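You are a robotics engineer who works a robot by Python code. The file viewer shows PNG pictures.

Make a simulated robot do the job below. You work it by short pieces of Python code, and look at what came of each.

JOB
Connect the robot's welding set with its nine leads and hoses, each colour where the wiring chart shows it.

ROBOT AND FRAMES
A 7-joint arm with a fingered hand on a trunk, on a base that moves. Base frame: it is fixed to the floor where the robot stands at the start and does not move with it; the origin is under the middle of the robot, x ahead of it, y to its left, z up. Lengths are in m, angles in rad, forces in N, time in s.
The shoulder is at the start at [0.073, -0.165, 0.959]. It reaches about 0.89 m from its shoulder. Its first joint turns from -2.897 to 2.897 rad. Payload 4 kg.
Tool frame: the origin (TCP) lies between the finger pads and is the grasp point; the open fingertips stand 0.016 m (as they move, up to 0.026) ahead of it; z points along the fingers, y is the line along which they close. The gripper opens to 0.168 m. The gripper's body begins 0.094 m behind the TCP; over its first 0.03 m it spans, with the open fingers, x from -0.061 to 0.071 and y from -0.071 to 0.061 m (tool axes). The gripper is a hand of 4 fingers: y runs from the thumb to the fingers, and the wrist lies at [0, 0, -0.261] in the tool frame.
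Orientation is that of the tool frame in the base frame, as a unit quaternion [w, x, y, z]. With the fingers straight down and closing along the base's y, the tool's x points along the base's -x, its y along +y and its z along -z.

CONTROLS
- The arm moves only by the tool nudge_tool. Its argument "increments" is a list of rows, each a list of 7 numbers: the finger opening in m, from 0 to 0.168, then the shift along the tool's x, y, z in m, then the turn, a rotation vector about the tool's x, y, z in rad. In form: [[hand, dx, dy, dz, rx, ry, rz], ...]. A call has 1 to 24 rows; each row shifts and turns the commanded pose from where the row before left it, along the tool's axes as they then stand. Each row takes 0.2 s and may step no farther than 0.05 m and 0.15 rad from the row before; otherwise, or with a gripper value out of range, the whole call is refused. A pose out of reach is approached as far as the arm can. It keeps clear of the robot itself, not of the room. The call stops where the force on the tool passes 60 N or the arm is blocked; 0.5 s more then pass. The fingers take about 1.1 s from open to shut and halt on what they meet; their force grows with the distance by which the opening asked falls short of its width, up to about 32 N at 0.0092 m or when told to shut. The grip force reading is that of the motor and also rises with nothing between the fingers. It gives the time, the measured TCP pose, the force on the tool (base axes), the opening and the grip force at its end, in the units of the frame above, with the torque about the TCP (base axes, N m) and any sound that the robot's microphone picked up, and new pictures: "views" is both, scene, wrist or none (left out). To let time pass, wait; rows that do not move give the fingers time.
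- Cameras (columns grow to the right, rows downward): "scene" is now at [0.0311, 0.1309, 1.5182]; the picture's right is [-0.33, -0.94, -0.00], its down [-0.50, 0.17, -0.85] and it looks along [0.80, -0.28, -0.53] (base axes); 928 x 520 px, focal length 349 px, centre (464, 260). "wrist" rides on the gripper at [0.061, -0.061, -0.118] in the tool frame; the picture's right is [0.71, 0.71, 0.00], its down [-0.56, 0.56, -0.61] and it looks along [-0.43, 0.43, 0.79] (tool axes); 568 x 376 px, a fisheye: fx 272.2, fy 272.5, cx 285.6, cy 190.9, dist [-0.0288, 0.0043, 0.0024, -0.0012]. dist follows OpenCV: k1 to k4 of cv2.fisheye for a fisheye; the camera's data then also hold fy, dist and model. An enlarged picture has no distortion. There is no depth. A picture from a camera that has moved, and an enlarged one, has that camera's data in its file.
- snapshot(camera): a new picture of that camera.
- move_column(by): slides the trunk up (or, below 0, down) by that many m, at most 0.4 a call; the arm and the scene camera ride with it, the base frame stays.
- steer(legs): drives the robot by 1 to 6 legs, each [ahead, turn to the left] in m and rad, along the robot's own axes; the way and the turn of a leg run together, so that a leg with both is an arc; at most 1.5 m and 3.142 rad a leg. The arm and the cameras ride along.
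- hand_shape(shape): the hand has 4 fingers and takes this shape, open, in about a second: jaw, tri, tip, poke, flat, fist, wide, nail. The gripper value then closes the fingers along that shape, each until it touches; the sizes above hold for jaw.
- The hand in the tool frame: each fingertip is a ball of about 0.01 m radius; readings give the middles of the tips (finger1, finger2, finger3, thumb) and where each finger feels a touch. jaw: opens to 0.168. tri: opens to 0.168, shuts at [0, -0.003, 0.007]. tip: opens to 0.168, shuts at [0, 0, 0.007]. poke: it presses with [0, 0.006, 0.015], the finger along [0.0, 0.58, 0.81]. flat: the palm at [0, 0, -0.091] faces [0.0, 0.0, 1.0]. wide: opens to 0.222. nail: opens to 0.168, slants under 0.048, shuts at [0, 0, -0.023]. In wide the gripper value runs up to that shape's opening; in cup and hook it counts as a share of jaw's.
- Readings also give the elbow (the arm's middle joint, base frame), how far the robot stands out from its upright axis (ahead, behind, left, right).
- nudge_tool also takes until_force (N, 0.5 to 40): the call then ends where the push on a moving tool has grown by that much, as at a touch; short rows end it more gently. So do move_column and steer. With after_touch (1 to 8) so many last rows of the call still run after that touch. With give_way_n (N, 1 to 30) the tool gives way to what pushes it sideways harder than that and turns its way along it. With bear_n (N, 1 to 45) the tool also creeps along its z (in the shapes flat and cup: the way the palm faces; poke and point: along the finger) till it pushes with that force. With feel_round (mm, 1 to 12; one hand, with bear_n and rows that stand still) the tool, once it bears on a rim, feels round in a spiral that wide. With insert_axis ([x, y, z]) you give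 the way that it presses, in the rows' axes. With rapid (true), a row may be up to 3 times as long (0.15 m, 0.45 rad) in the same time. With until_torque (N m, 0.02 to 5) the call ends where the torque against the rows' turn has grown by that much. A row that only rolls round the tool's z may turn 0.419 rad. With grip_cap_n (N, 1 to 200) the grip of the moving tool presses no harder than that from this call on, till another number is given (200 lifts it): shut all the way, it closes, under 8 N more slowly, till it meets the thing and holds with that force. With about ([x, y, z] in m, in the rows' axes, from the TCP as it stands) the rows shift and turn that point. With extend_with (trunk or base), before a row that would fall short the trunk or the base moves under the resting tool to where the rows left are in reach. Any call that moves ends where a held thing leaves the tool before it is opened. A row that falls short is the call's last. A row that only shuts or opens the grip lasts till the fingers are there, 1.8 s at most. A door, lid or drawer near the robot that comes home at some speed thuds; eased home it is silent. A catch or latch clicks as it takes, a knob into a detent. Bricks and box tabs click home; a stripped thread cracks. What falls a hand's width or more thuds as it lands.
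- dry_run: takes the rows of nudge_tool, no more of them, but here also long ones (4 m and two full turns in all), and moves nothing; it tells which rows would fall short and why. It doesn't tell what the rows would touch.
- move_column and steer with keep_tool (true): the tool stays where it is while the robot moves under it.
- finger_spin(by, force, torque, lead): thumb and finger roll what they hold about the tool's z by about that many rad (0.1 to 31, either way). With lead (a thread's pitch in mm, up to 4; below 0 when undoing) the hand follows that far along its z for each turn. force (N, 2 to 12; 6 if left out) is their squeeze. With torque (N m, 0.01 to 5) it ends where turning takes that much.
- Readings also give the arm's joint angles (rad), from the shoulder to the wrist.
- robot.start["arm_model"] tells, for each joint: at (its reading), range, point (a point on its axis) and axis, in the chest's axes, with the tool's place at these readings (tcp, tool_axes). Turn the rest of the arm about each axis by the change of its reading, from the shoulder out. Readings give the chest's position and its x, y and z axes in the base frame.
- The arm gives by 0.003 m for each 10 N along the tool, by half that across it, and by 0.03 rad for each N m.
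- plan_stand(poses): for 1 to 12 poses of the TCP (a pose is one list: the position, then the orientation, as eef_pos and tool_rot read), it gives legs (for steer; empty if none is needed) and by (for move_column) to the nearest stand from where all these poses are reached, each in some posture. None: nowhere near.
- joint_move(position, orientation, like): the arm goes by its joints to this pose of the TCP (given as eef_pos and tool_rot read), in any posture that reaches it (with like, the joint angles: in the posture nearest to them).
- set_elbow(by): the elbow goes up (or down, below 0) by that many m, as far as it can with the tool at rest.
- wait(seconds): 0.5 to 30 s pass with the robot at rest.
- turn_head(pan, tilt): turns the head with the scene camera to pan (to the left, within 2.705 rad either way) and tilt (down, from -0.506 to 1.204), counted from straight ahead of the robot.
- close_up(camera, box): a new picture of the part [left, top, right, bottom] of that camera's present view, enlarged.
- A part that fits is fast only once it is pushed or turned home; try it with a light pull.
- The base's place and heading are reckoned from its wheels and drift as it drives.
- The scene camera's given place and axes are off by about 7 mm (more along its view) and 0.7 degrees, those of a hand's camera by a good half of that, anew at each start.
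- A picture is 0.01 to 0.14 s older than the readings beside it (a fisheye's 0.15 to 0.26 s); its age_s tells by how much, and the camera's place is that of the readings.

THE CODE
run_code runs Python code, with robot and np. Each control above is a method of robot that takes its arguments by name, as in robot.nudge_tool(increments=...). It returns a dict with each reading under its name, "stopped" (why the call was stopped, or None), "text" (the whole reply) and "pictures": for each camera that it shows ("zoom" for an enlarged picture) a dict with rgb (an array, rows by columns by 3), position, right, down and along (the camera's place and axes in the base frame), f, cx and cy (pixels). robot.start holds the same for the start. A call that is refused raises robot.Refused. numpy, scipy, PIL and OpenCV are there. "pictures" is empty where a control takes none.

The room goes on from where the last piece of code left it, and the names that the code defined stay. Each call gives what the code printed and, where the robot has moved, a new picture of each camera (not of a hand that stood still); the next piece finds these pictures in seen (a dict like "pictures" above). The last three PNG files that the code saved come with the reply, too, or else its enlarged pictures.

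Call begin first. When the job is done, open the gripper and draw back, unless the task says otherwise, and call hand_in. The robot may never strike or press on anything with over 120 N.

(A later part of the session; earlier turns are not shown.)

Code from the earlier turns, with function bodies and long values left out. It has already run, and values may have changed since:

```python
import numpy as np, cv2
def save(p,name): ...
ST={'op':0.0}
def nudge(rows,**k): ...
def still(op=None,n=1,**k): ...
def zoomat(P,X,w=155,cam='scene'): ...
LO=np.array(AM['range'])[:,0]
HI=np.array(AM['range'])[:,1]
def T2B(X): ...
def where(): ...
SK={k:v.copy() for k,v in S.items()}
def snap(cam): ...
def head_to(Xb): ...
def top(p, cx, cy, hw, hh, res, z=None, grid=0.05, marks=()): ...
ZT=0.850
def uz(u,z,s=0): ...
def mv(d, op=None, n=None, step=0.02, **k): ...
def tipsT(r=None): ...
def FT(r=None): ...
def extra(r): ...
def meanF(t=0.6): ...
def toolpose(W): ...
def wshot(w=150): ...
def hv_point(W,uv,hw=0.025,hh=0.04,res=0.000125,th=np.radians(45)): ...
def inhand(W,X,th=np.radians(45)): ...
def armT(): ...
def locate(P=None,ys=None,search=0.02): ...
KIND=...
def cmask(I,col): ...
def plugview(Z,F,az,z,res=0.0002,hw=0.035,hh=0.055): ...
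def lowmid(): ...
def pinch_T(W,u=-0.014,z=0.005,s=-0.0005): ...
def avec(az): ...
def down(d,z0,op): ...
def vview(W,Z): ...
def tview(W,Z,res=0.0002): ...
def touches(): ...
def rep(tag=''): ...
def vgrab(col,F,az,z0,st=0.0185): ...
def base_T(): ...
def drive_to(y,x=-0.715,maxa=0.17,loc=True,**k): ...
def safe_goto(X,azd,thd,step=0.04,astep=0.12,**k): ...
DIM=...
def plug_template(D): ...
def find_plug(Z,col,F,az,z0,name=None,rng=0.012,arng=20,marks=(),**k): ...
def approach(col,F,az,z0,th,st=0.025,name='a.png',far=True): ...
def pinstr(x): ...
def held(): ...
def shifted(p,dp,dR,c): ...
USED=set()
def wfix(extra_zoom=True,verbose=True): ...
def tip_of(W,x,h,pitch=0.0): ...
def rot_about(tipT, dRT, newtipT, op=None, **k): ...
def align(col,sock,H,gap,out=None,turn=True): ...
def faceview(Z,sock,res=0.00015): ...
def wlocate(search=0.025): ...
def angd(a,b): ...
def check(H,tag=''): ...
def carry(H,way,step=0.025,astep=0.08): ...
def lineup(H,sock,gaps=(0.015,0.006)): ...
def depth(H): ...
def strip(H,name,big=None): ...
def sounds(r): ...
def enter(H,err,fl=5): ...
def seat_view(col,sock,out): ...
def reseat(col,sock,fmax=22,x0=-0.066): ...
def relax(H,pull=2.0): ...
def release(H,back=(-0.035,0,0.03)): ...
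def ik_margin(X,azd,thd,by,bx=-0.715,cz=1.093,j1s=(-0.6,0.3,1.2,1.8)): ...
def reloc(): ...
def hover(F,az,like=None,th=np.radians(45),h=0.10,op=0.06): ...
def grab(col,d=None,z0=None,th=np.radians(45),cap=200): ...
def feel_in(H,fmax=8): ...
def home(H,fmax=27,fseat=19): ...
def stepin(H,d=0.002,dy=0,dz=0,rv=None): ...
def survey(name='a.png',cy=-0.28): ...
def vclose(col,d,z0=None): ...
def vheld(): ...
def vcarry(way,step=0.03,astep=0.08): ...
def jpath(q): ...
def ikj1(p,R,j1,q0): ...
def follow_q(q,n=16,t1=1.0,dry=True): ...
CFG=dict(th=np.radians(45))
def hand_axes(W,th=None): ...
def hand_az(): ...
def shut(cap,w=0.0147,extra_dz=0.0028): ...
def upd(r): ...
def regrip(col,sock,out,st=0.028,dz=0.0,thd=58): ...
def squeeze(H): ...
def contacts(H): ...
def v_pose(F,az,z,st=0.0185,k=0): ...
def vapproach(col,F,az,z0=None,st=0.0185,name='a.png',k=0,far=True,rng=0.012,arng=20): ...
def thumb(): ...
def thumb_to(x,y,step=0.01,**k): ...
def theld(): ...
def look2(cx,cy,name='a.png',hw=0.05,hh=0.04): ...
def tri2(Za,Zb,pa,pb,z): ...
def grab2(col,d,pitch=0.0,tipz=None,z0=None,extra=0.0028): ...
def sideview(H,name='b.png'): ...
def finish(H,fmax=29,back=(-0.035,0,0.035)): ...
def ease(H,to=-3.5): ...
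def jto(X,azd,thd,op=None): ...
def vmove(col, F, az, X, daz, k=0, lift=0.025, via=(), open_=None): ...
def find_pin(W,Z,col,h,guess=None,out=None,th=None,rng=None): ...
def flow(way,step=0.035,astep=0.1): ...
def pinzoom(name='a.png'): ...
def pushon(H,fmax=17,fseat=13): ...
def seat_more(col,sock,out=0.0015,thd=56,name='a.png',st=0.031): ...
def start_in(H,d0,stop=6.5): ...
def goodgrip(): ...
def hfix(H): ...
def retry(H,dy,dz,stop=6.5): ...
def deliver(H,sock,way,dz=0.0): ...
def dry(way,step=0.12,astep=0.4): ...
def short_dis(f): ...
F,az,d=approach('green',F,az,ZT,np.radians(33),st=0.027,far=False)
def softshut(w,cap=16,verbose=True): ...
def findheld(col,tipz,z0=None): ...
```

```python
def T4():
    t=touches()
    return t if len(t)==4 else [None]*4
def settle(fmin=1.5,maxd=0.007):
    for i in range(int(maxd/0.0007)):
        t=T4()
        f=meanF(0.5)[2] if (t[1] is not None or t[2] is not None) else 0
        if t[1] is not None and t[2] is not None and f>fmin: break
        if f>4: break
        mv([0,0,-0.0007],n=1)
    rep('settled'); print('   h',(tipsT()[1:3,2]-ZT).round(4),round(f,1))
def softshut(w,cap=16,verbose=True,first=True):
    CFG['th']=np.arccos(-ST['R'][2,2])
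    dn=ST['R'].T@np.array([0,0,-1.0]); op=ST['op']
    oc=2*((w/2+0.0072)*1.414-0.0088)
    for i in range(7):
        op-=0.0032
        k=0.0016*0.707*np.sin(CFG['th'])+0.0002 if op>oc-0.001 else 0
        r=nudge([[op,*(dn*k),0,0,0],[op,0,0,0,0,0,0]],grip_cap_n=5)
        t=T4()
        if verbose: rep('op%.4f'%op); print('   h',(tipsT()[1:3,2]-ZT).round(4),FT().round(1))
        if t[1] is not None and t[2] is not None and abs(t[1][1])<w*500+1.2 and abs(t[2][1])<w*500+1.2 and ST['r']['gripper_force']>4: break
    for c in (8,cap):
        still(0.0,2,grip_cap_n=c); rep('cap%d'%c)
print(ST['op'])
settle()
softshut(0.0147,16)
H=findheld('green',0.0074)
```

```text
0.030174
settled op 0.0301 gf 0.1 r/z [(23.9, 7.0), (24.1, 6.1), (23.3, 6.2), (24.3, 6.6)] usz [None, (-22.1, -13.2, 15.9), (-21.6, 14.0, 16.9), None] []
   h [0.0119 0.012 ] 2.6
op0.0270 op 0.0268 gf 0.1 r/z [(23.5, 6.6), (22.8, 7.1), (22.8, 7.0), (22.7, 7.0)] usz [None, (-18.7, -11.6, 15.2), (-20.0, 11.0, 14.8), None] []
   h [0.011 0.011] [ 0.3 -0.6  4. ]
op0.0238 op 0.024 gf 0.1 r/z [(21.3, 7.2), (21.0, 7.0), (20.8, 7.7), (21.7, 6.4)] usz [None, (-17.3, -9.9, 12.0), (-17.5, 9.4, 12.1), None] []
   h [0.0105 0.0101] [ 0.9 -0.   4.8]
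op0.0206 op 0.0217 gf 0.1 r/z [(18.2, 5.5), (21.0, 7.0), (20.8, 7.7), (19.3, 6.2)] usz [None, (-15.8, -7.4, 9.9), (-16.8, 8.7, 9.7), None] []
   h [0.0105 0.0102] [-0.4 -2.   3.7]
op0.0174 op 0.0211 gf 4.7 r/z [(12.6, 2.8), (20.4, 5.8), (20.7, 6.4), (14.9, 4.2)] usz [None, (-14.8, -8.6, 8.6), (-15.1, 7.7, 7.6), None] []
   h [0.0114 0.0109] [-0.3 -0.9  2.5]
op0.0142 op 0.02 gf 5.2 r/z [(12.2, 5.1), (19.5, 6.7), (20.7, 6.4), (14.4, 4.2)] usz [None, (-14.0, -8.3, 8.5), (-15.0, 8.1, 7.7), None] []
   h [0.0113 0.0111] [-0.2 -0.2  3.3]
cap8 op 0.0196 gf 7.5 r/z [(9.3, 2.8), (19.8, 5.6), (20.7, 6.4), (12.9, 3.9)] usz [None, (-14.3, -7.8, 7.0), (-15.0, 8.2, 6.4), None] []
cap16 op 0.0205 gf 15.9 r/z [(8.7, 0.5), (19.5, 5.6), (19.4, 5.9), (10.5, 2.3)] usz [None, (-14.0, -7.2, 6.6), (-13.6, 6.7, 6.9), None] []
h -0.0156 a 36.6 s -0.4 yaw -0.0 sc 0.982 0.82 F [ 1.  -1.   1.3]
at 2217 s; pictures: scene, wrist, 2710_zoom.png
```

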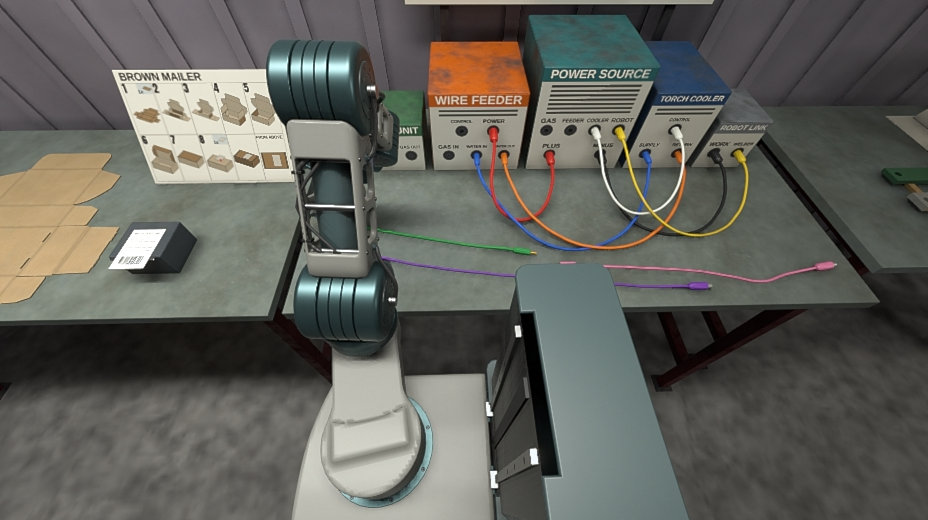

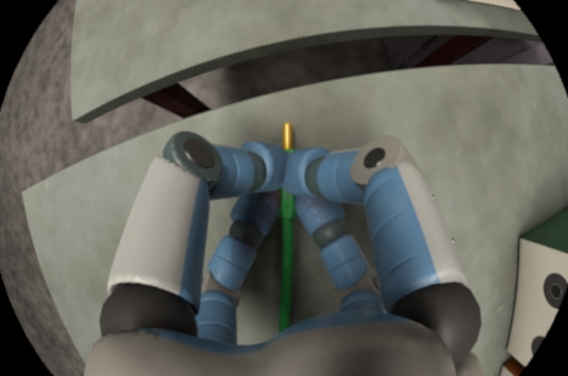

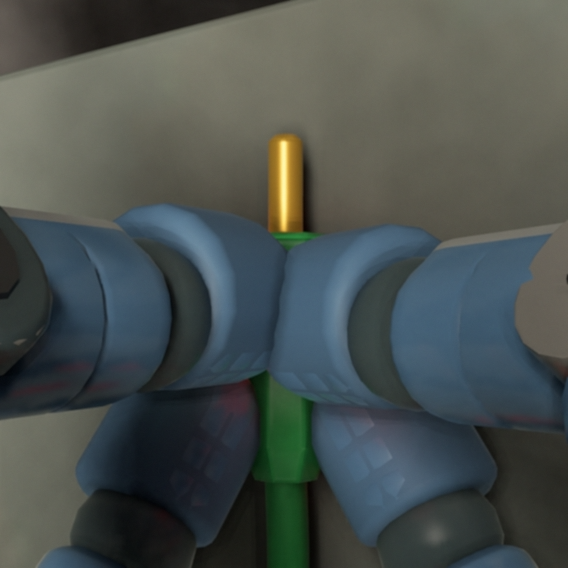

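```python
mv([0,0,0.025],n=2); rep('lifted'); print(held(),goodgrip())
for f in (held,deliver,enter,start_in,pushon,ease,hfix,flow,release,retry,finish,home,seat_more,stepin,depth,align): short_dis(f)
```

```text
p-sock' tip, S - 1000 * .round 1 call1 sock, ks contains_op call5
   H .update tip 0 0 dz build_list3 - ST 'p' [] .copy call0 sock, Z ('tip', 'pS', 'sock', 'Z') call4
   held call0 pop_jump_if_true return_const
   enter H, err 2.5 ('fl',) call3 =>d0 rep call0 contacts H call1 d0 return_value
   swap
   swap =>w reraise
def enter
   mv 0 err 1 [] 0.0002 + err 2 [] build_list3 1 ('n',) call2
   DIM KIND H 'col' [] [] [] =>D, H 'tip' [] 0 [] unary_negative 0.009 + =>L min 24 int L 0.001 / call1 call2 =>n
   mv L 0 0 build_list3 n, fl ('n', 'until_force') call3 =>r depth H call1 =>dd meanF 0.5 call1 =>F_ print 'enter' dd .round 1 call1 F_ .round 1 call1 sounds r call1 call4
   bool sounds r call1 call1 H 'snap' => dd 0 [] return_value
def start_in
   d0 False is_op pop_jump_if_false return_const
   range 5 call1 get_iter for_iter =>i
   stepin H 0.002 build_list2 i pop_jump_if_false np .clip F_ 1 None binary_slice 0.0004 * -0.001 0.001 call3 np .abs F_ 1 None binary_slice call1 0.9 > * jump_forward (0, 0) list_extend call6 call0 unpack_sequence =>dd, F_
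   F_ 0 [] -7 bool(<) pop_jump_if_true held call0 pop_jump_if_false dd 0 [] stop bool(>) pop_jump_if_true abs H 'M' [] 1 [] call1 0.25 bool(>) pop_jump_if_true jump_backward
   dd 0 [] return_value
   end_for
   dd 0 [] return_value
def pushon
   range 7 call1 get_iter for_iter =>i
   stepin H 0.0025 call2 unpack_sequence =>dd, F_
   F_ 0 [] fmax unary_negative bool(<) pop_jump_if_true held call0 pop_jump_if_false H .get 'snap' call1 pop_jump_if_false F_ 0 [] fseat unary_negative bool(<) pop_jump_if_true abs F_ 1 None binary_slice call1 .max call0 6 bool(>) pop_jump_if_true abs H 'M' [] 1 [] call1 0.25 bool(>) pop_jump_if_true jump_backward jump_forward
   end_for
   print 'snap' H .get 'snap' call1 call2 return_const
def ease
   range 6 call1 get_iter for_iter =>i
   meanF 0.5 call1 =>F_
   F_ 0 [] to bool(>) pop_jump_if_false return_const
   mv max -0.004 F_ 0 [] to - 1 - 2200 / call2 0 0 build_list3 1 ('n',) call2 jump_backward
   end_for return_const
def hfix
   touches call0 =>t np .mean t 1 3 binary_slice get_iter x swap build_list0 swap get_iter for_iter =>x, x 0 [] np .sin CFG 'th' [] call1 * x 2 [] np .cos CFG 'th' [] call1 * - list_append jump_backward end_for swap =>x call1 1000 / =>up
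   up 0.0048 - =>h2 print 'h' round H 'h' [] 4 call2 'by contacts' round h2 4 call2 call4 0.3 H 'h' [] * 0.7 h2 * + H 'h' => return_const
   swap
   swap =>x reraise
def flow
   ST 'p' [] .copy call0 ST 'R' [] .copy call0 =>R0, p0 build_list0 =>rows
   way get_iter for_iter unpack_sequence =>X, a_ =>t_
   T2B X call1 RT np .radians a_ call1 np .radians t_ call1 call2 =>R1, p1 rows mkrows p0, R0 p1, R1 ST 'op' [] step, astep call7 += =>rows, p1 R1 =>R0, p0 jump_backward
   end_for
   len rows call1 23 bool(>) pop_jump_if_false flow way, step 1.15 * min astep 1.15 * 0.149 call2 call3 return_value
   robot .dry_run rows ('increments',) call1 'text' [] .split '\n' call1 0 [] =>t
   t .startswith 'would fall short' call1 pop_jump_if_false print 'DRY' t None 300 binary_slice call2 return_const
   nudge rows ST 'op' [] 0 0 0 0 0 0 build_list7 build_list1 + call1 return_value
def release
   DIM KIND H 'col' [] [] [] 'w' [] 1.42 * 0.011 + =>op ST 'R' [] .T Rz TF 'yaw' [] call1 @ =>Rl
   still 0.0 2 2 ('grip_cap_n',) call3 =>r FT call0 .round 1 call1 =>f1
   mv build_list0 (-0.006, 0, 0) list_extend op 0.003 - 2 ('op', 'n') call3 =>r FT call0 .round 1 call1 =>f2
   mv build_list0 (-0.01, 0, 0.002) list_extend op 2 ('op', 'n') call3 =>r mv build_list0 (-0.008, 0, 0.005) list_extend op 0.004 + 2 200 ('op', 'n', 'grip_cap_n') call4 =>r print 'release' f1, f2 FT call0 .round 1 call1 sounds r call1 call5
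   mv back 3 ('n',) call2 =>r still 1 ('n',) call1 build_list0 =>out seat_view H 'col' [] H 'sock' [] out call3 USED .add H 'sock' [] call1 out 0 [] return_value
def retry
   meanF 0.5 call1 =>F_ depth H call1 1000 / =>d0 stepin H, F_ 0 [] 2000 / 0.002 - call2 depth H call1 1000 / =>d1
   stepin H 0.0 dy, d1 1 [] d0 1 [] - 0.5 * - dz call4 H 'tip' [] d0 0 [] 0.0003 - depth H call1 1 [] 1000 / depth H call1 2 [] 1000 / build_list3 - H 'tip' =>
   start_in H 0 stop call3 return_value
def finish
   home H, fmax 16 ('fmax', 'fseat') call3 =>sn contacts H call1
   sn pop_jump_if_false
   relax H call1 =>ok release H, back ('back',) call2 =>o save o 'a.png' call2 print 'DONE' H 'sock' [] ok call3
   sn return_value
   rep call0 wshot 120 call1 unpack_sequence =>W, Z save Z 'rgb' [] 'a.png' call2
   sn return_value
def home
   DIM KIND H 'col' [] [] [] 'pin' [] 1000 * =>pin meanF 0.5 call1 =>F_
   range 20 call1 get_iter for_iter =>i
   np .clip F_ 1 None binary_slice 0.0003 * -0.002 0.002 call3 np .abs F_ 1 None binary_slice call1 1.0 > * =>lat
   np .abs F_ 1 None binary_slice call1 .max call0 4 > =>big
   stepin H, big pop_jump_if_false 0.0 jump_forward 0.003 build_list2 lat list_extend call6 call0 unpack_sequence =>dd, F_
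   H .get 'snap' call1 pop_jump_if_false F_ 0 [] fseat unary_negative bool(<) pop_jump_if_false jump_forward
   F_ 0 [] fmax unary_negative bool(<) pop_jump_if_true dd 0 [] pin 6 + bool(>) pop_jump_if_true held call0 pop_jump_if_false max abs F_ 1 [] call1 abs F_ 2 [] call1 call2 12 bool(>) pop_jump_if_true jump_backward jump_forward
   end_for
   H .get 'snap' call1 return_value
def seat_more
   SK sock [] =>S USED .discard sock call1
   safe_goto -0.07 S 1 [] S 2 [] 0.05 + build_list3 0 thd call3 =>r
   r pop_jump_if_not_none USED .add sock call1 return_const
   regrip col, sock out, st thd ('st', 'thd') call5 =>H squeeze H call1
   held call0 pop_jump_if_false
   out 0.003 < H 'snap' => pushon H KIND col [] 'ctl' bool(!=) pop_jump_if_false 26 jump_forward 19 16 ('fmax', 'fseat') call3 ease H -1.5 call2
   release H call1 =>o save o, name call2 H return_value
def stepin
   ST 'R' [] .T Rz TF 'yaw' [] call1 @ =>Rl, rv pop_jump_if_not_none np .zeros 3 call1 jump_forward np .array rv call1 =>rv SK H 'sock' [] [] B2T ST 'p' [] call1 - =>arm
   np .array d, dy dz build_list3 call1 np .cross rv, arm call2 - =>dp
   nudge 0.0 build_list1 Rl, dp @ 2 / list_extend Rl, rv @ 2 / list_extend build_list1 2 * 0.0 build_list1 0 build_list1 6 * + build_list1 3 * + call1 =>r Rz TF 'yaw' [] unary_negative call1 np .array r 'mean force' [] call1 @ =>F_ depth H call1 =>dd
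   Rz TF 'yaw' [] unary_negative call1 np .array r 'moment' [] call1 @ np .cross arm, F_ call2 - H 'M' =>
   print '  ' dd .round 1 call1 F_ .round 1 call1 'M' H 'M' [] 1 None binary_slice .round 2 call1 r 'fingertips' [] 1 3 binary_slice get_iter x swap build_list0 swap get_iter for_iter =>x round float np .hypot x None 2 binary_slice call0 call1 1000 * 1 call2 list_append jump_backward end_for swap =>x r 'gripper_force' [] '' .join <code object <genexpr> at 0x7feef97ffd30, file "<string>", line 14> make_function r .get 'touch' call1 pop_jump_if_true build_list0 get_iter call0 call1 call8
   any <code object <genexpr> at 0x7feef97dd240, file "<string>", line 15> make_function sounds r call1 get_iter call0 call1 pop_jump_if_false True H 'snap' =>
   dd, F_ build_tuple2 return_value
   swap
   swap =>x reraise
def depth
   B2T ST 'p' [] call1 B2T H 'pS' [] call1 - H 'tip' [] + SK H 'sock' [] [] - 1000 * return_value
def align
   wfix call0 unpack_sequence =>W, Z =>ks find_pin W, Z col, H 'h' [] H 'x' [] out ('out',) call6 unpack_sequence =>x, sc x, H 'x' =>
   tip_of W, x H 'h' [] H .get 'pitch' 0 call2 call4 unpack_sequence =>tip, ax SK sock [] gap 0 0 build_list3 - tip - =>err
   print ' pin' pinstr x call1 'sc' round sc 2 call2 'tip-sock mm' tip SK sock [] - 1000 * .round 1 call1 'axis' ax .round 3 call1 sock, ks contains_op pop_jump_if_false 'seen' jump_forward 'NOT SEEN' call9
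   turn pop_jump_if_false np .cross ax build_list0 (1, 0, 0) list_extend call2 jump_forward np .zeros 3 call1 =>rv
   np .linalg .norm rv call1 0.012 bool(<) pop_jump_if_false np .zeros 3 call1 =>rv
   tip, err Rot .from_rotvec rv call1 .as_matrix call0 W, Z build_tuple5 return_value
at 2220 s; pictures: scene, wrist
```

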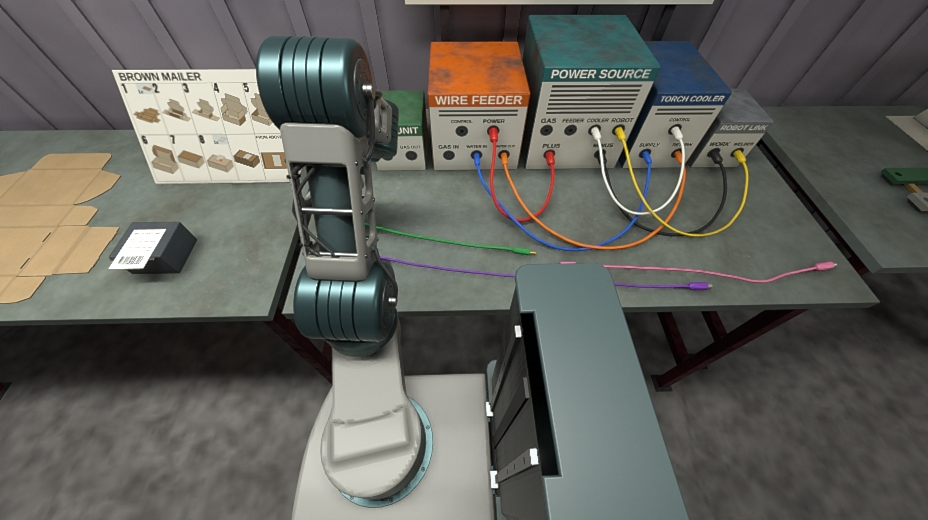

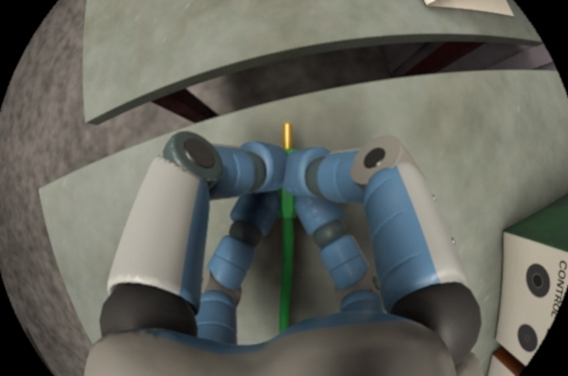

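```python
rep('lifted'); print(held(),goodgrip())
for f in (held,deliver): short_dis(f)
where()
```

```text
lifted op 0.0205 gf 16.2 r/z [(7.5, 1.2), (19.5, 5.6), (19.4, 5.9), (10.5, 2.3)] usz [None, (-14.2, -8.0, 7.5), (-13.9, 7.1, 8.2), None] []
True False
def held
   ST 'r' [] .get 'touch' call1 =>t bool t call1 pop_jump_if_false t 1 [] None is_op pop_jump_if_false t 2 [] None is_op return_value
def deliver
   np .degrees CFG 'th' [] call1 =>thd SK sock [] =>S, H 'x' [] 0 [] unary_negative 0.024 - S 1 [] H 'x' [] 1 [] - S 2 [] H 'h' [] - build_list3 =>X
   flow way get_iter w swap build_list0 swap get_iter for_iter =>w, w 0 [] w 1 [] thd build_tuple3 list_append jump_backward end_for swap =>w X 0 thd build_tuple3 build_list1 + call1 =>r rep 'arrived' call1
   r pop_jump_if_none held call0 pop_jump_if_true return_const
   align H 'col' [] sock, H 0.013 H 'L' [] call5 unpack_sequence =>tip, err =>dR, W =>Z ST 'R' [] .T T2B tip call1 ST 'p' [] - @ =>tt
   np .linalg .norm Rot .from_matrix dR call1 .as_rotvec call0 call1 0.03 bool(<) pop_jump_if_false np .eye 3 call1 =>dR
   rot_about tip, dR tip, err + 0 0 dz build_list3 + call3
   wfix call0 unpack_sequence =>W, Z =>ks find_pin W, Z H 'col' [] H 'h' [] H 'x' [] H 'L' [] ('out',) call6 unpack_sequence =>x =>sc x H 'x' =>
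   sock, ks contains_op pop_jump_if_false tip_of W x H 'h' [] call3 0 [] jump_forward B2T ST 'p' [] ST 'R' [] tt @ + call1 =>tip
   S, tip - =>err, err 2 [] dz += swap swap => print ' pin' pinstr x call1 'tip-sock' tip, S - 1000 * .round 1 call1 sock, ks contains_op call5
   H .update tip 0 0 dz build_list3 - ST 'p' [] .copy call0 sock, Z ('tip', 'pS', 'sock', 'Z') call4
   held call0 pop_jump_if_true return_const
   enter H, err 2.5 ('fl',) call3 =>d0 rep call0 contacts H call1 d0 return_value
   swap
   swap =>w reraise
tcp T [-0.1873  0.2924  0.8988] zaxis [ 0.133  0.531 -0.837] q [1.386, 0.262, 0.374, 2.157, -0.632, 0.414, 1.278] F [ 0.7  0.2 -1.2] op 0.0205 16.2 chestT [-0.702  0.041  1.088]
at 2220 s; pictures: none, as the robot has not moved
```

```python
hfix(H)
thd=np.degrees(CFG['th'])
r=flow([([-0.165,0.24,0.905],55,thd),([-0.135,0.17,0.912],30,thd),([-0.11,0.12,0.918],8,thd)],step=0.025,astep=0.08)
rep('mid'); print(check(H))
```

```text
h -0.0156 by contacts -0.0191
mid op 0.0205 gf 15.9 r/z [(7.5, 1.2), (19.5, 5.6), (19.4, 5.9), (10.5, 2.3)] usz [None, (-13.6, -6.9, 8.2), (-13.9, 7.4, 7.6), None] []
 op 0.0205 gf 15.9 r/z [(7.5, 1.2), (19.5, 5.6), (19.4, 5.9), (10.5, 2.3)] usz [None, (-13.6, -6.9, 8.2), (-13.9, 7.4, 7.6), None] []
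      a 37.2 s 0.1 yaw 0.1 sc 0.982 0.79
True
at 2227 s; pictures: scene, wrist, 2717_zoom.png
```

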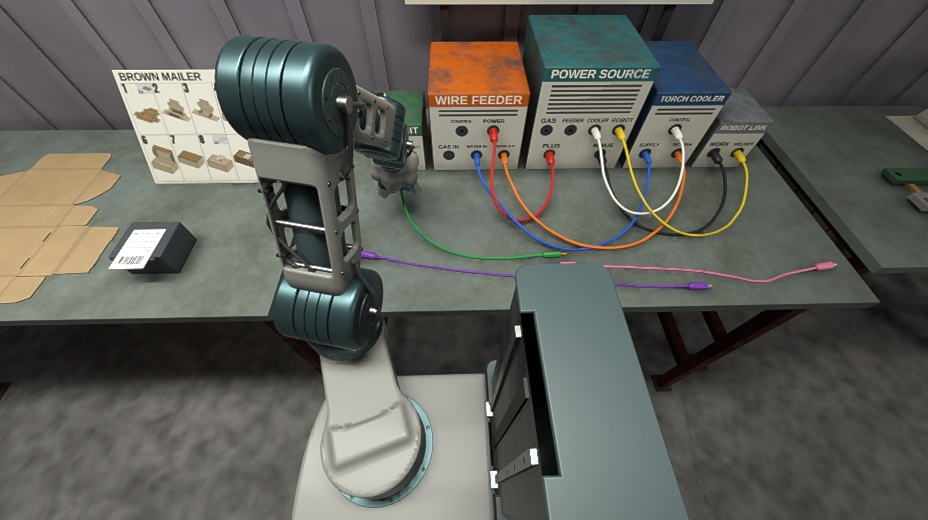

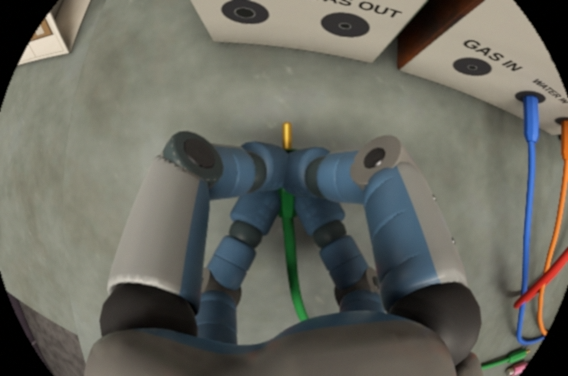

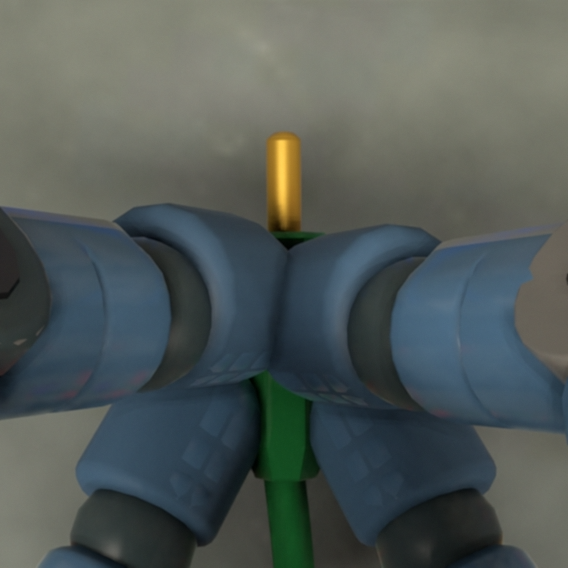

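```python
d0=deliver(H,'GU_GASOUT',[])
print(d0)
dd=start_in(H,d0); pinzoom()
```

```text
arrived op 0.0205 gf 15.9 r/z [(7.5, 1.2), (19.5, 5.6), (19.4, 5.9), (10.5, 2.3)] usz [None, (-14.4, -6.8, 7.6), (-14.8, 7.6, 7.4), None] []
wfix ['GU_CONTROL', 'GU_GASOUT', 'WF_CONTROL', 'WF_GASIN'] dp [-0.2 -3.4  0.3] dr [-3.3 -0.1 -0.6] res 0.56
 pin a 37.2 s 0.2 yaw 0.4 sc 0.968 sc 0.73 tip-sock mm [-26.8  -2.2  -2. ] axis [ 1.     0.009 -0.003] seen
wfix ['GU_CONTROL', 'GU_GASOUT', 'WF_GASIN'] dp [ 0.5 -3.3 -0.2] dr [-2.  -0.5 -0.8] res 0.25
 pin a 37.2 s 0.2 yaw 0.8 sc 0.984 tip-sock [-13.2  -0.    0.7] True
enter [ 4.8  0.4 -0.8] [-0.3  0.2 -0.2] []
 op 0.0205 gf 16.0 r/z [(7.5, 1.2), (19.5, 5.6), (19.4, 5.9), (10.5, 2.3)] usz [None, (-14.1, -7.4, 7.5), (-14.4, 7.5, 7.9), None] []
   contact [-39.7  -3.8   3.2]
   contact [-39.8  11.1   2.7]
4.80696028568277
   [ 4.7 -0.2  0. ] [-4.   0.3 -0. ] M [-0.05  0.02] [19.5, 19.4] 16.1 -xx-
   [ 6.5 -0.2  0.6] [-4.9  0.3 -0.4] M [-0.01  0.06] [19.5, 19.4] 15.8 -xx-
   [ 9.3 -0.4  0.7] [-3.4  0.2  0. ] M [-0.02  0.02] [19.5, 19.4] 16.1 -xx-
at 2244 s; pictures: scene, wrist, a.png
```

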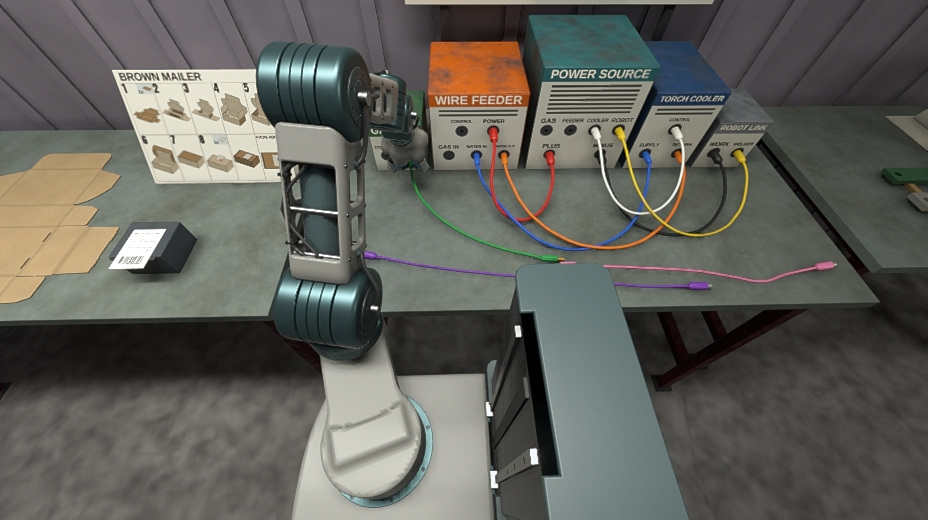

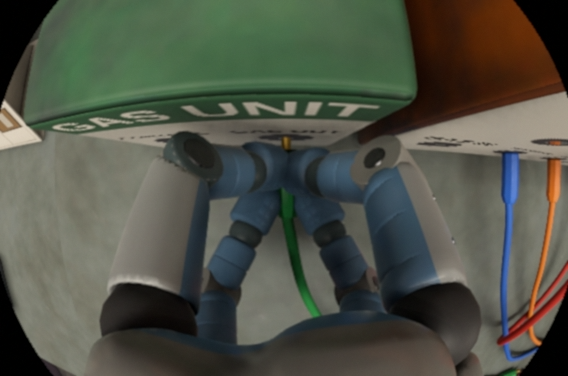

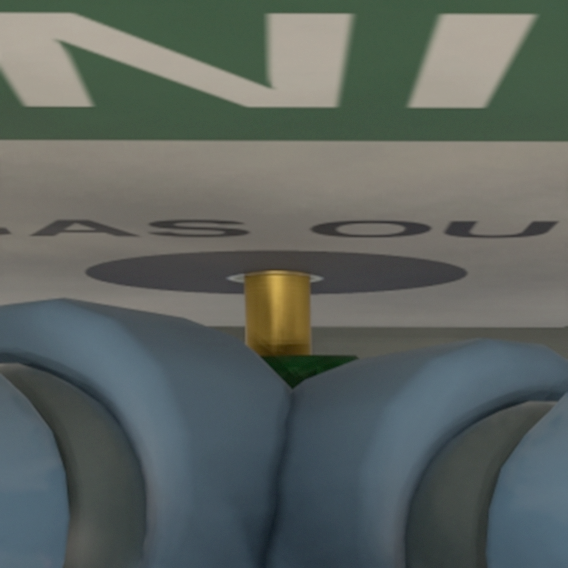

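```python
dd,F_=stepin(H,0.002)
ease(H,-2)
o=release(H); save(o,'a.png')
```

```text
[10.4  0.3  1.7] [-6.4  0.3  0.1] M [-0.07  0.03] [19.5, 19.4] 15.9 -xx-
release [-1.1  0.5  0. ] [-1.   0.1  0. ] [-0.1 -0.3 -0.1] []
at 2256 s; pictures: scene, wrist, a.png
```

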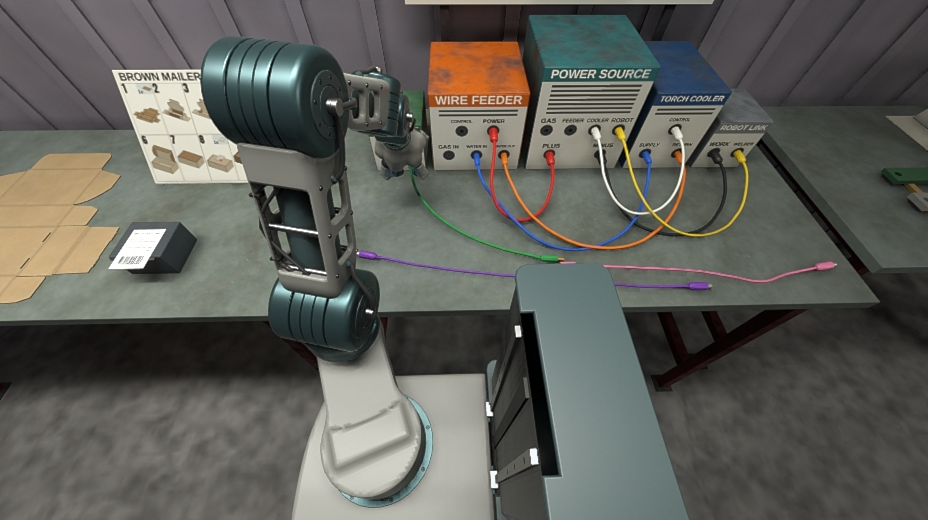

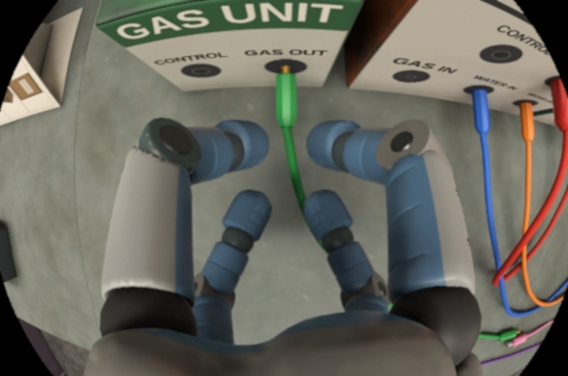

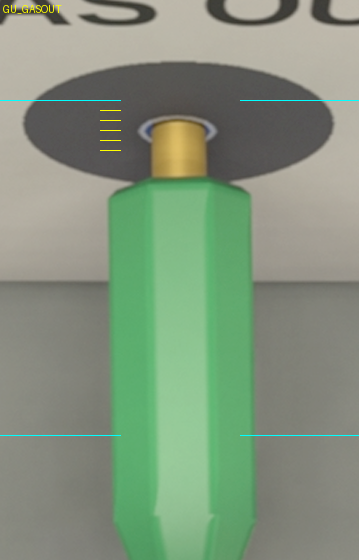

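```python
sock='GU_GASOUT'; USED.discard(sock)
r=safe_goto([-0.075,SK[sock][1],0.955],0,56)
print(r is not None)
H=regrip('green',sock,0.0075,st=0.027,thd=56); squeeze(H)
```

```text
True
d [ 0.0093  0.0036 -0.0241] 0.0355
at [ 0.3  4.2 -0.6] [ 0.9  0.5 -0.2] 0.0309 
closed op 0.0066 gf 28.5 r/z [(8.2, 6.5), (20.4, 6.7), (17.9, 5.8), (7.8, 6.2)] usz [None, (-13.6, -8.2, 5.6), (-13.6, 6.9, 5.9), None] []
[ 1.7 -0.3  1.8]
   contact [-30.7  -2.5  -0.2]
   contact [-29.9  12.4   0.9]
at 2265 s; pictures: scene, wrist, 2758_zoom.png, 2759_zoom.png
```

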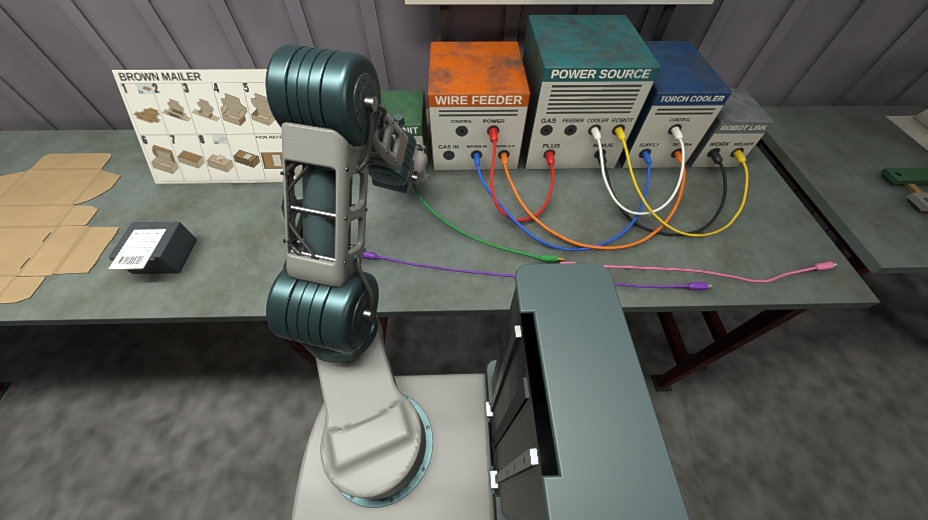

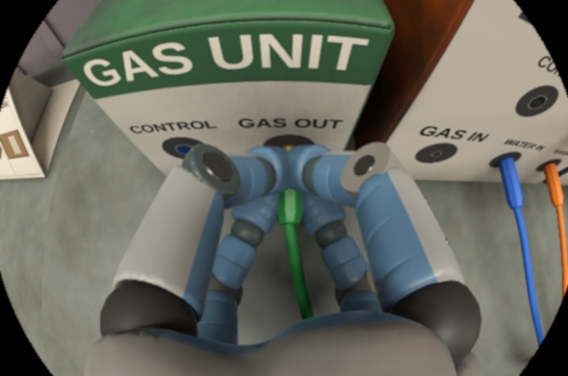

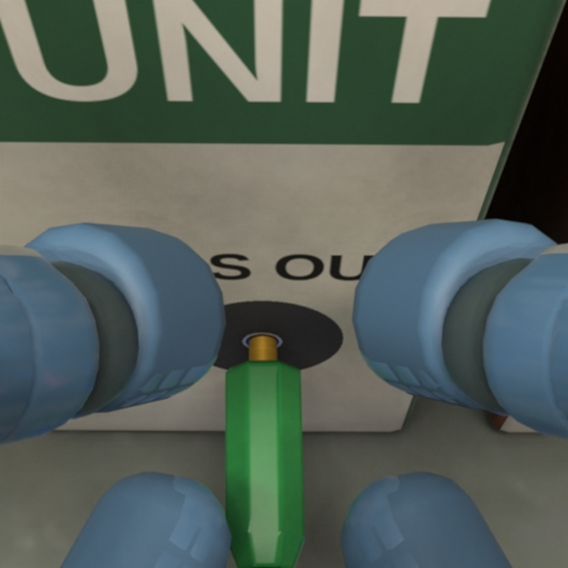

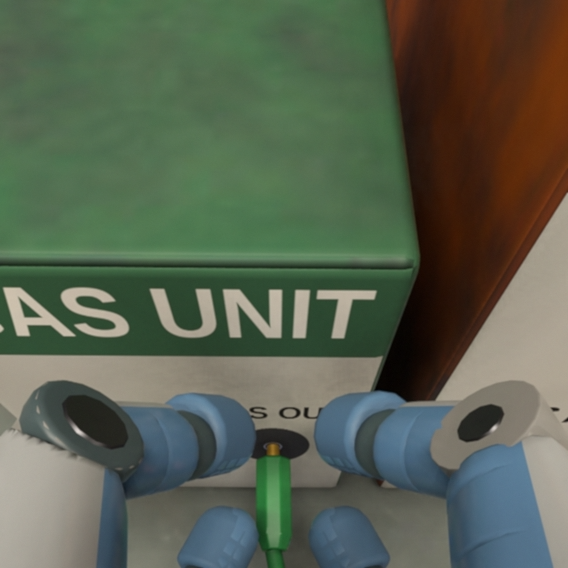

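```python
sn=finish(H); print(sn)
```

```text
[10.9 -0.4  0.9] [-4.6  0.7  1.2] M [-0.05  0.05] [19.7, 16.5] 31.8 -xx-
   [10.   0.3  0.7] [-7.1  0.6  2.4] M [-0.01  0.05] [19.7, 16.5] 31.7 -xx-
   [11.9  0.1  2.9] [-10.5   0.4   1.8] M [-0.03  0.09] [19.7, 16.5] 31.4 -xx-
   [ 2271.3 heard: snap ]
   [15.5 -0.1  2.1] [-10.3   1.2   1.8] M [-0.09  0.09] [19.7, 16.5] 32.0 -xx-
   [17.3 -0.8  2.8] [-11.7   0.9   1.4] M [-0.1   0.05] [19.7, 16.5] 31.6 -xx-
   [17.7 -0.5  2.8] [-19.6   0.9   1.9] M [-0.17  0.  ] [19.7, 16.8] 32.2 -xx-
   contact [-23.9  -4.7   1. ]
   contact [-22.6  10.8   2.3]
pull [16.9  0.5  2.9] [ 4.  -0.3 -2. ]
release [-1.1 -1.1 -0.7] [-0.4 -0.6  0.4] [-0.1  0.3  0. ] []
DONE GU_GASOUT True
True
at 2284 s; pictures: scene, wrist, a.png
```

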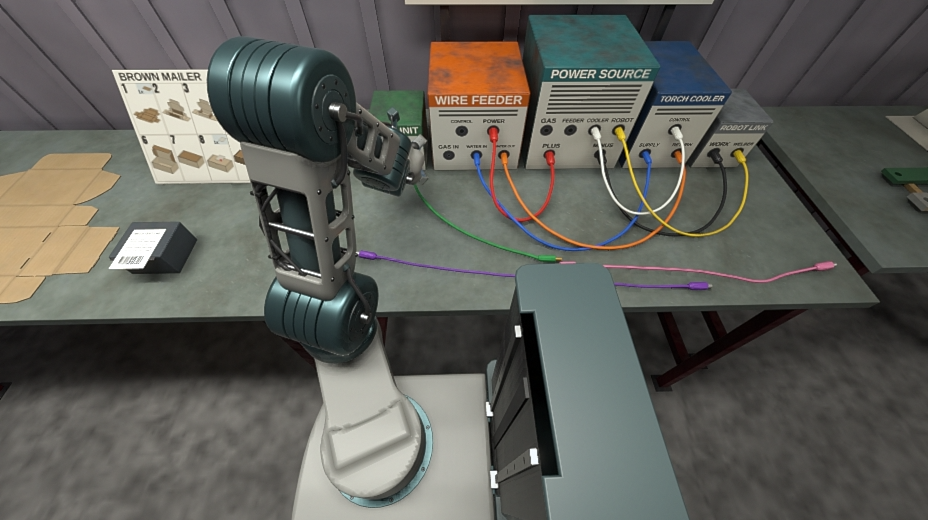

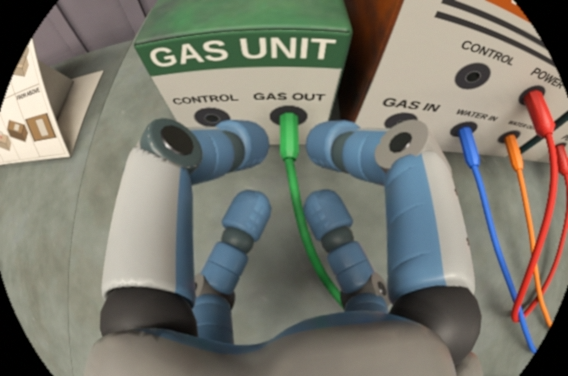

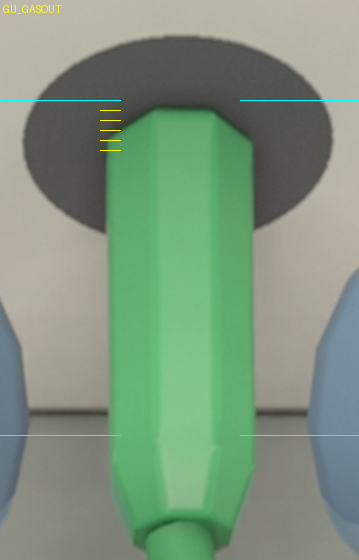

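```python
r=safe_goto([-0.16,0.06,1.05],0,35,op=0.05)
head_to(T2B([-0.3,-0.2,ZT]))
P=snap('scene')
Z=zoomat(P,T2B([-0.31,-0.24,ZT]),w=130)
im=top(Z,-0.31,-0.24,0.1,0.13,0.0004,z=ZT+0.007)
save(im,'a.png')
print(base_T())
```

```text
(array([-0.7003,  0.0415]), np.float64(1.5759272030435953))
at 2287 s; pictures: scene, wrist, a.png
```

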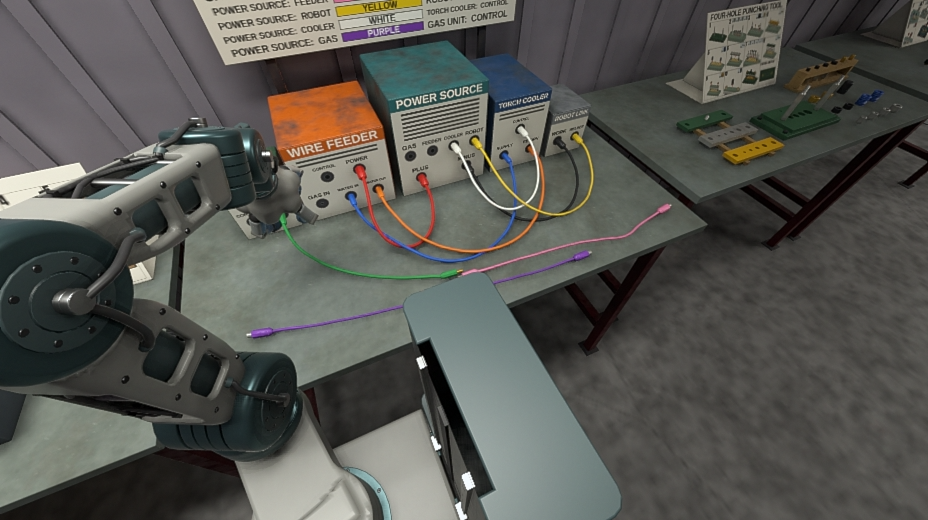

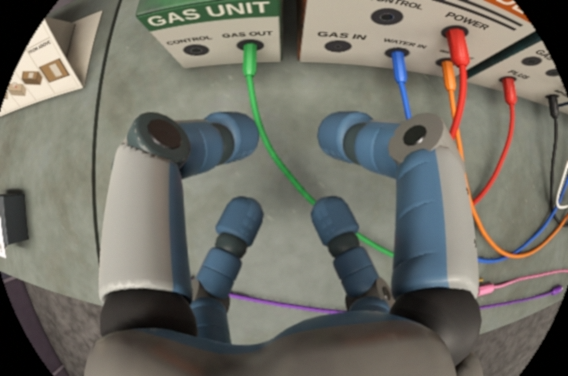

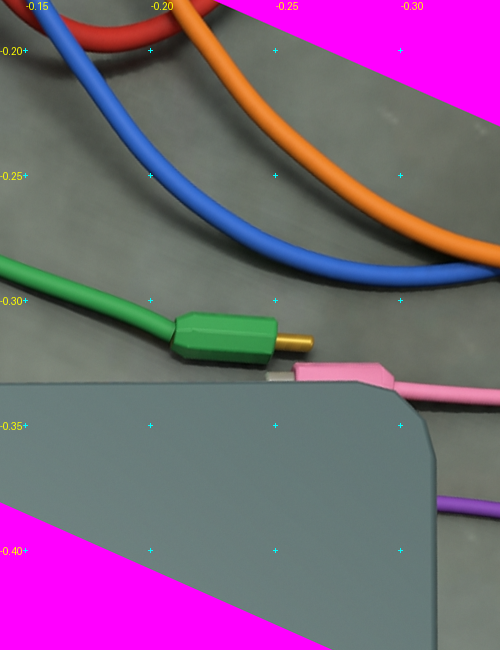

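```python
F,az,info=find_plug(Z,'green',np.array([-0.316,-0.25]),np.radians(-93),ZT)
print(F,np.degrees(az),info)
for by in (0.041,0.10,0.16,0.22):
    print(by,[ (lambda m:(None if m is None else (np.round(m[0],2).tolist(),np.round(m[1:],2).tolist() if len(m)>1 else None)))(ik_margin(X,a,33,by,bx=-0.70)) for X,a in (([-0.316,-0.235,0.875],-93),([-0.06,-0.007,0.92],0))])
short_dis(hover); short_dis(jto); short_dis(safe_goto); short_dis(ik_margin)
```

```text
[-0.3152 -0.2494  0.8573] -95.52962948186659 {'score': np.float64(0.88)}
0.041 [([0.22, 2.06, 1.03, 1.04, 0.55, 0.61, 2.85], [0.16]), ([0.68, 1.49, 0.74, 1.41, -0.35, 0.47, 2.0], [0.87])]
0.1 [([0.45, 1.95, 1.08, 0.96, 0.49, 0.62, 2.76], [0.24]), ([0.8, 1.48, 0.8, 1.31, -0.42, 0.53, 1.96], [0.88])]
0.16 [([0.72, 1.79, 1.11, 0.88, 0.44, 0.63, 2.69], [0.32]), ([0.95, 1.42, 0.86, 1.2, -0.49, 0.6, 1.94], [0.94])]
0.22 [([1.01, 1.58, 1.14, 0.84, 0.4, 0.64, 2.64], [0.36]), ([1.52, 0.85, 0.69, 1.5, -0.46, 0.48, 1.87], [1.01])]
def hover
   pose_at np .array F 0 [] F 1 [] ZT h + build_list3 call1 0.025 avec az call1 * - az, th uz -0.015 0.005 call2 call4 unpack_sequence =>p, R
   still op 1 call2
   like pop_jump_if_none
   ikB p, R like 0.04 ('marg',) call4 unpack_sequence =>q, e print 'ik' q .round 2 call1 round e 4 call2 call3 jmove p, R q call3 =>r jump_forward
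   goto p, R call2 =>r
   still 1 ('n',) call1 where call0 r return_value
def jto
   base_T call0 0 [] =>b ik_margin X, azd thd, b 1 [] b 0 [] ('bx',) call5 =>m print 'ik' m call2
   T2B X call1 =>p RT np .radians azd call1 np .radians thd call1 call2 =>R
   op pop_jump_if_none still op 1 call2
   jmove p, R m 0 [] call3 =>r still 1 ('n',) call1 r return_value
def safe_goto
   T2B X call1 =>p RT np .radians azd call1 np .radians thd call1 call2 =>R
   mkrows ST 'p' [] ST 'R' [] p, R ST 'op' [] call5 =>rows
   robot .dry_run rows None 24 binary_slice ('increments',) call1 'text' [] .split '\n' call1 0 [] =>t
   t .startswith 'would fall short' call1 pop_jump_if_false print 'DRY' t None 400 binary_slice call2 return_const
   goto p, R build_tuple2 step, astep ('step', 'astep') build_const_key_map2 k dict_merge call1 return_value
def ik_margin
   Rz np .pi 2 / call1 =>Rc, Rc .T np .array X call1 bx, by cz build_list3 - @ =>p, Rc .T Rtool np .radians azd call1 np .radians thd call1 call2 @ =>R None =>best
   j1s get_iter for_iter =>j1
   np .array j1 np .arctan2 p 1 [] unary_negative p 0 [] 0.06 - call2 j1 - 0.6 1.6 0 0.4 np .clip 2.3 np .radians azd call1 0.6 * - -2.8 2.8 call3 build_list7 call1 =>q0
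   ik p, R q0 0.02 ('marg',) call4 unpack_sequence =>q, e np .minimum q LO - HI q - call2 .min call0 =>m
   e 0.005 bool(<) pop_jump_if_true jump_backward q 0 [] 2.0 bool(<) pop_jump_if_true jump_backward best pop_jump_if_none m, best 1 [] bool(>) pop_jump_if_true jump_backward q .round 2 call1 round m 2 call2 build_tuple2 =>best jump_backward
   end_for
   best return_value
at 2287 s; pictures: none, as the robot has not moved
```

```python
way=[([-0.26,0.0,1.03],-35,33),([-0.31,-0.12,1.0],-70,33),([-0.316,-0.225,0.975],-95,33)]
r=flow(way)
where()
```

```text
tcp T [-0.3155 -0.2263  0.9758] zaxis [-0.052 -0.543 -0.838] q [1.321, 0.899, 0.208, 2.039, 0.555, 0.496, 3.002] F [ 0.  -0.1  0.3] op 0.0488 0.1 chestT [-0.7    0.041  1.089]
at 2291 s; pictures: scene, wrist
```

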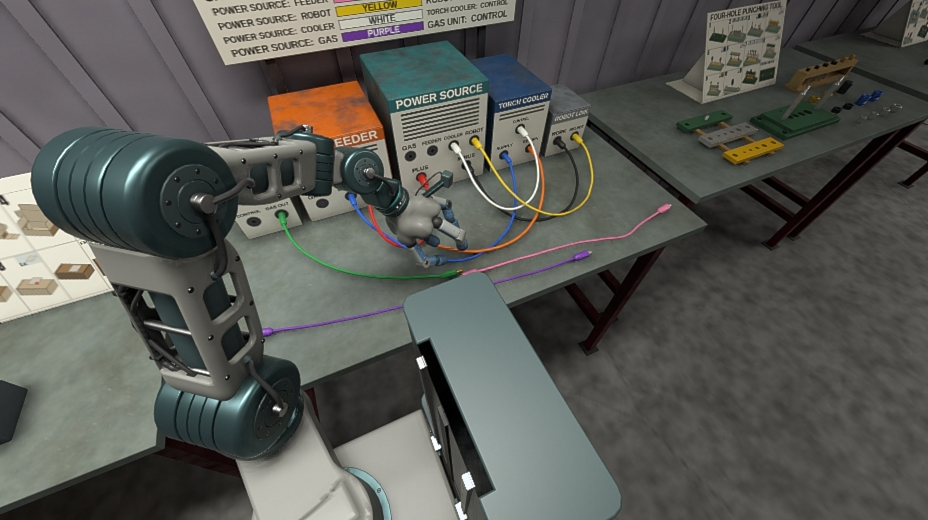

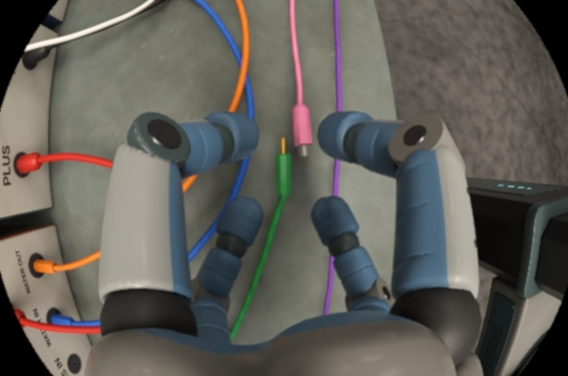

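```python
print(LO,HI)
print(dry([([-0.316,-0.232,0.875],-96,33)]))
print(dry([([-0.316,-0.232,0.875],-92,33)]))
short_dis(follow_q); short_dis(dry)
```

```text
[-2.8623 -2.3562 -1.4661  0.0349 -1.4661 -2.0071 -3.002 ] [2.8623 2.3562 2.0595 2.5656 1.4661 2.0071 3.002 ]
[0] every row is in reach
None
[0] every row is in reach
None
def follow_q
   np .array ST 'r' [] 'joint angles' [] call1 =>q0 chest call0 unpack_sequence =>c, Rc build_list0 =>rows fk q0 call1 unpack_sequence =>_, tp =>Rp_
   np .linspace 0 t1, n 1 + call3 1 None binary_slice get_iter for_iter =>t
   fk q0, t q, q0 - * + call1 unpack_sequence =>_, tc =>Rr, rows .append ST 'op' [] build_list1 Rp_ .T tc, tp - @ list_extend Rot .from_matrix Rp_ .T Rr @ call1 .as_rotvec call0 list_extend call1 tc, Rr =>Rp_, tp jump_backward
   end_for
   rows get_iter w x swap build_list0 swap get_iter for_iter =>w, w get_iter x swap build_list0 swap get_iter for_iter =>x float x call1 list_append jump_backward end_for swap =>x list_append jump_backward end_for =>rows =>w =>x
   robot .dry_run rows ('increments',) call1 'text' [] .split '\n' call1 0 [] =>t print t None 300 binary_slice call1
   t .startswith 'would fall short' call1 pop_jump_if_false return_const
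   nudge rows call1 return_value
   swap
   swap =>x reraise
   swap
   swap =>x =>w reraise
def dry
   ST 'p' [] .copy call0 ST 'R' [] .copy call0 =>R0, p0 build_list0 =>rows build_list0 =>idx
   enumerate way call1 get_iter for_iter unpack_sequence =>i unpack_sequence =>X, a_ =>t_
   T2B X call1 RT np .radians a_ call1 np .radians t_ call1 call2 =>R1, p1 mkrows p0, R0 p1, R1 ST 'op' [] step, astep call7 =>rr, rows rr += =>rows, idx i build_list1 len rr call1 * += =>idx, p1 R1 =>R0, p0 jump_backward
   end_for
   print idx robot .dry_run rows None 24 binary_slice ('increments',) call1 'text' [] .split '\n' call1 0 [] None 400 binary_slice call2 return_const
at 2291 s; pictures: scene, wrist
```

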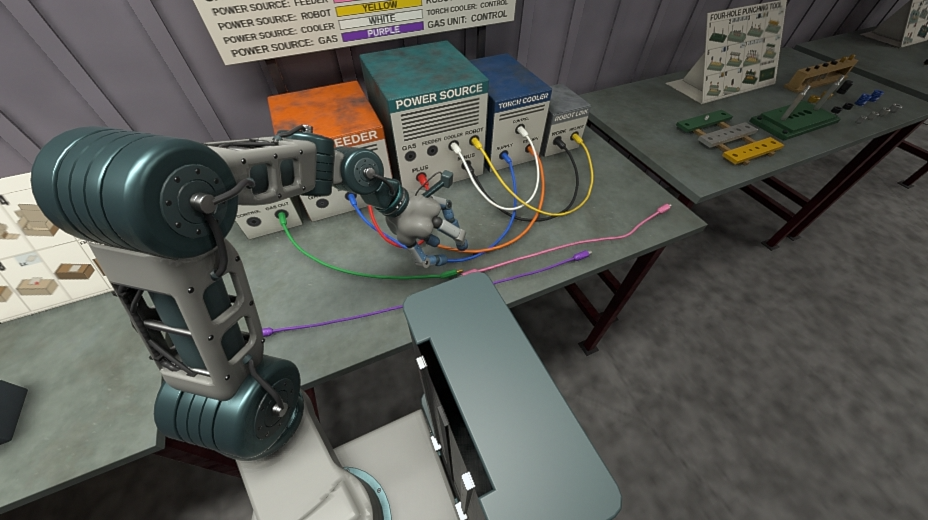

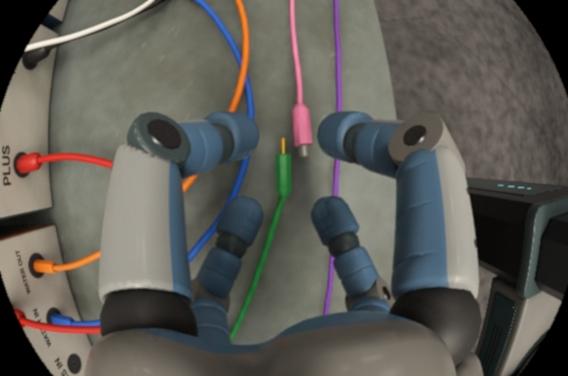

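```python
F,az,d=approach('green',F,az,ZT,np.radians(33),st=0.027,far=True)
where()
```

```text
far [-0.3166 -0.2467  0.8573] -94.1 {'score': np.float64(0.98)}
near [-0.3156 -0.2469  0.8573] -94.1 {'score': np.float64(0.9)} d [ 0.0005 -0.0017 -0.029 ]
tcp T [-0.3139 -0.2272  0.8991] zaxis [-0.045 -0.545 -0.837] q [0.991, 1.316, 0.529, 1.861, 0.478, 0.339, 3.014] F [-0.5  0.3 -0.2] op 0.043 0.0 chestT [-0.702  0.04   1.086]
at 2294 s; pictures: scene, wrist, a.png
```

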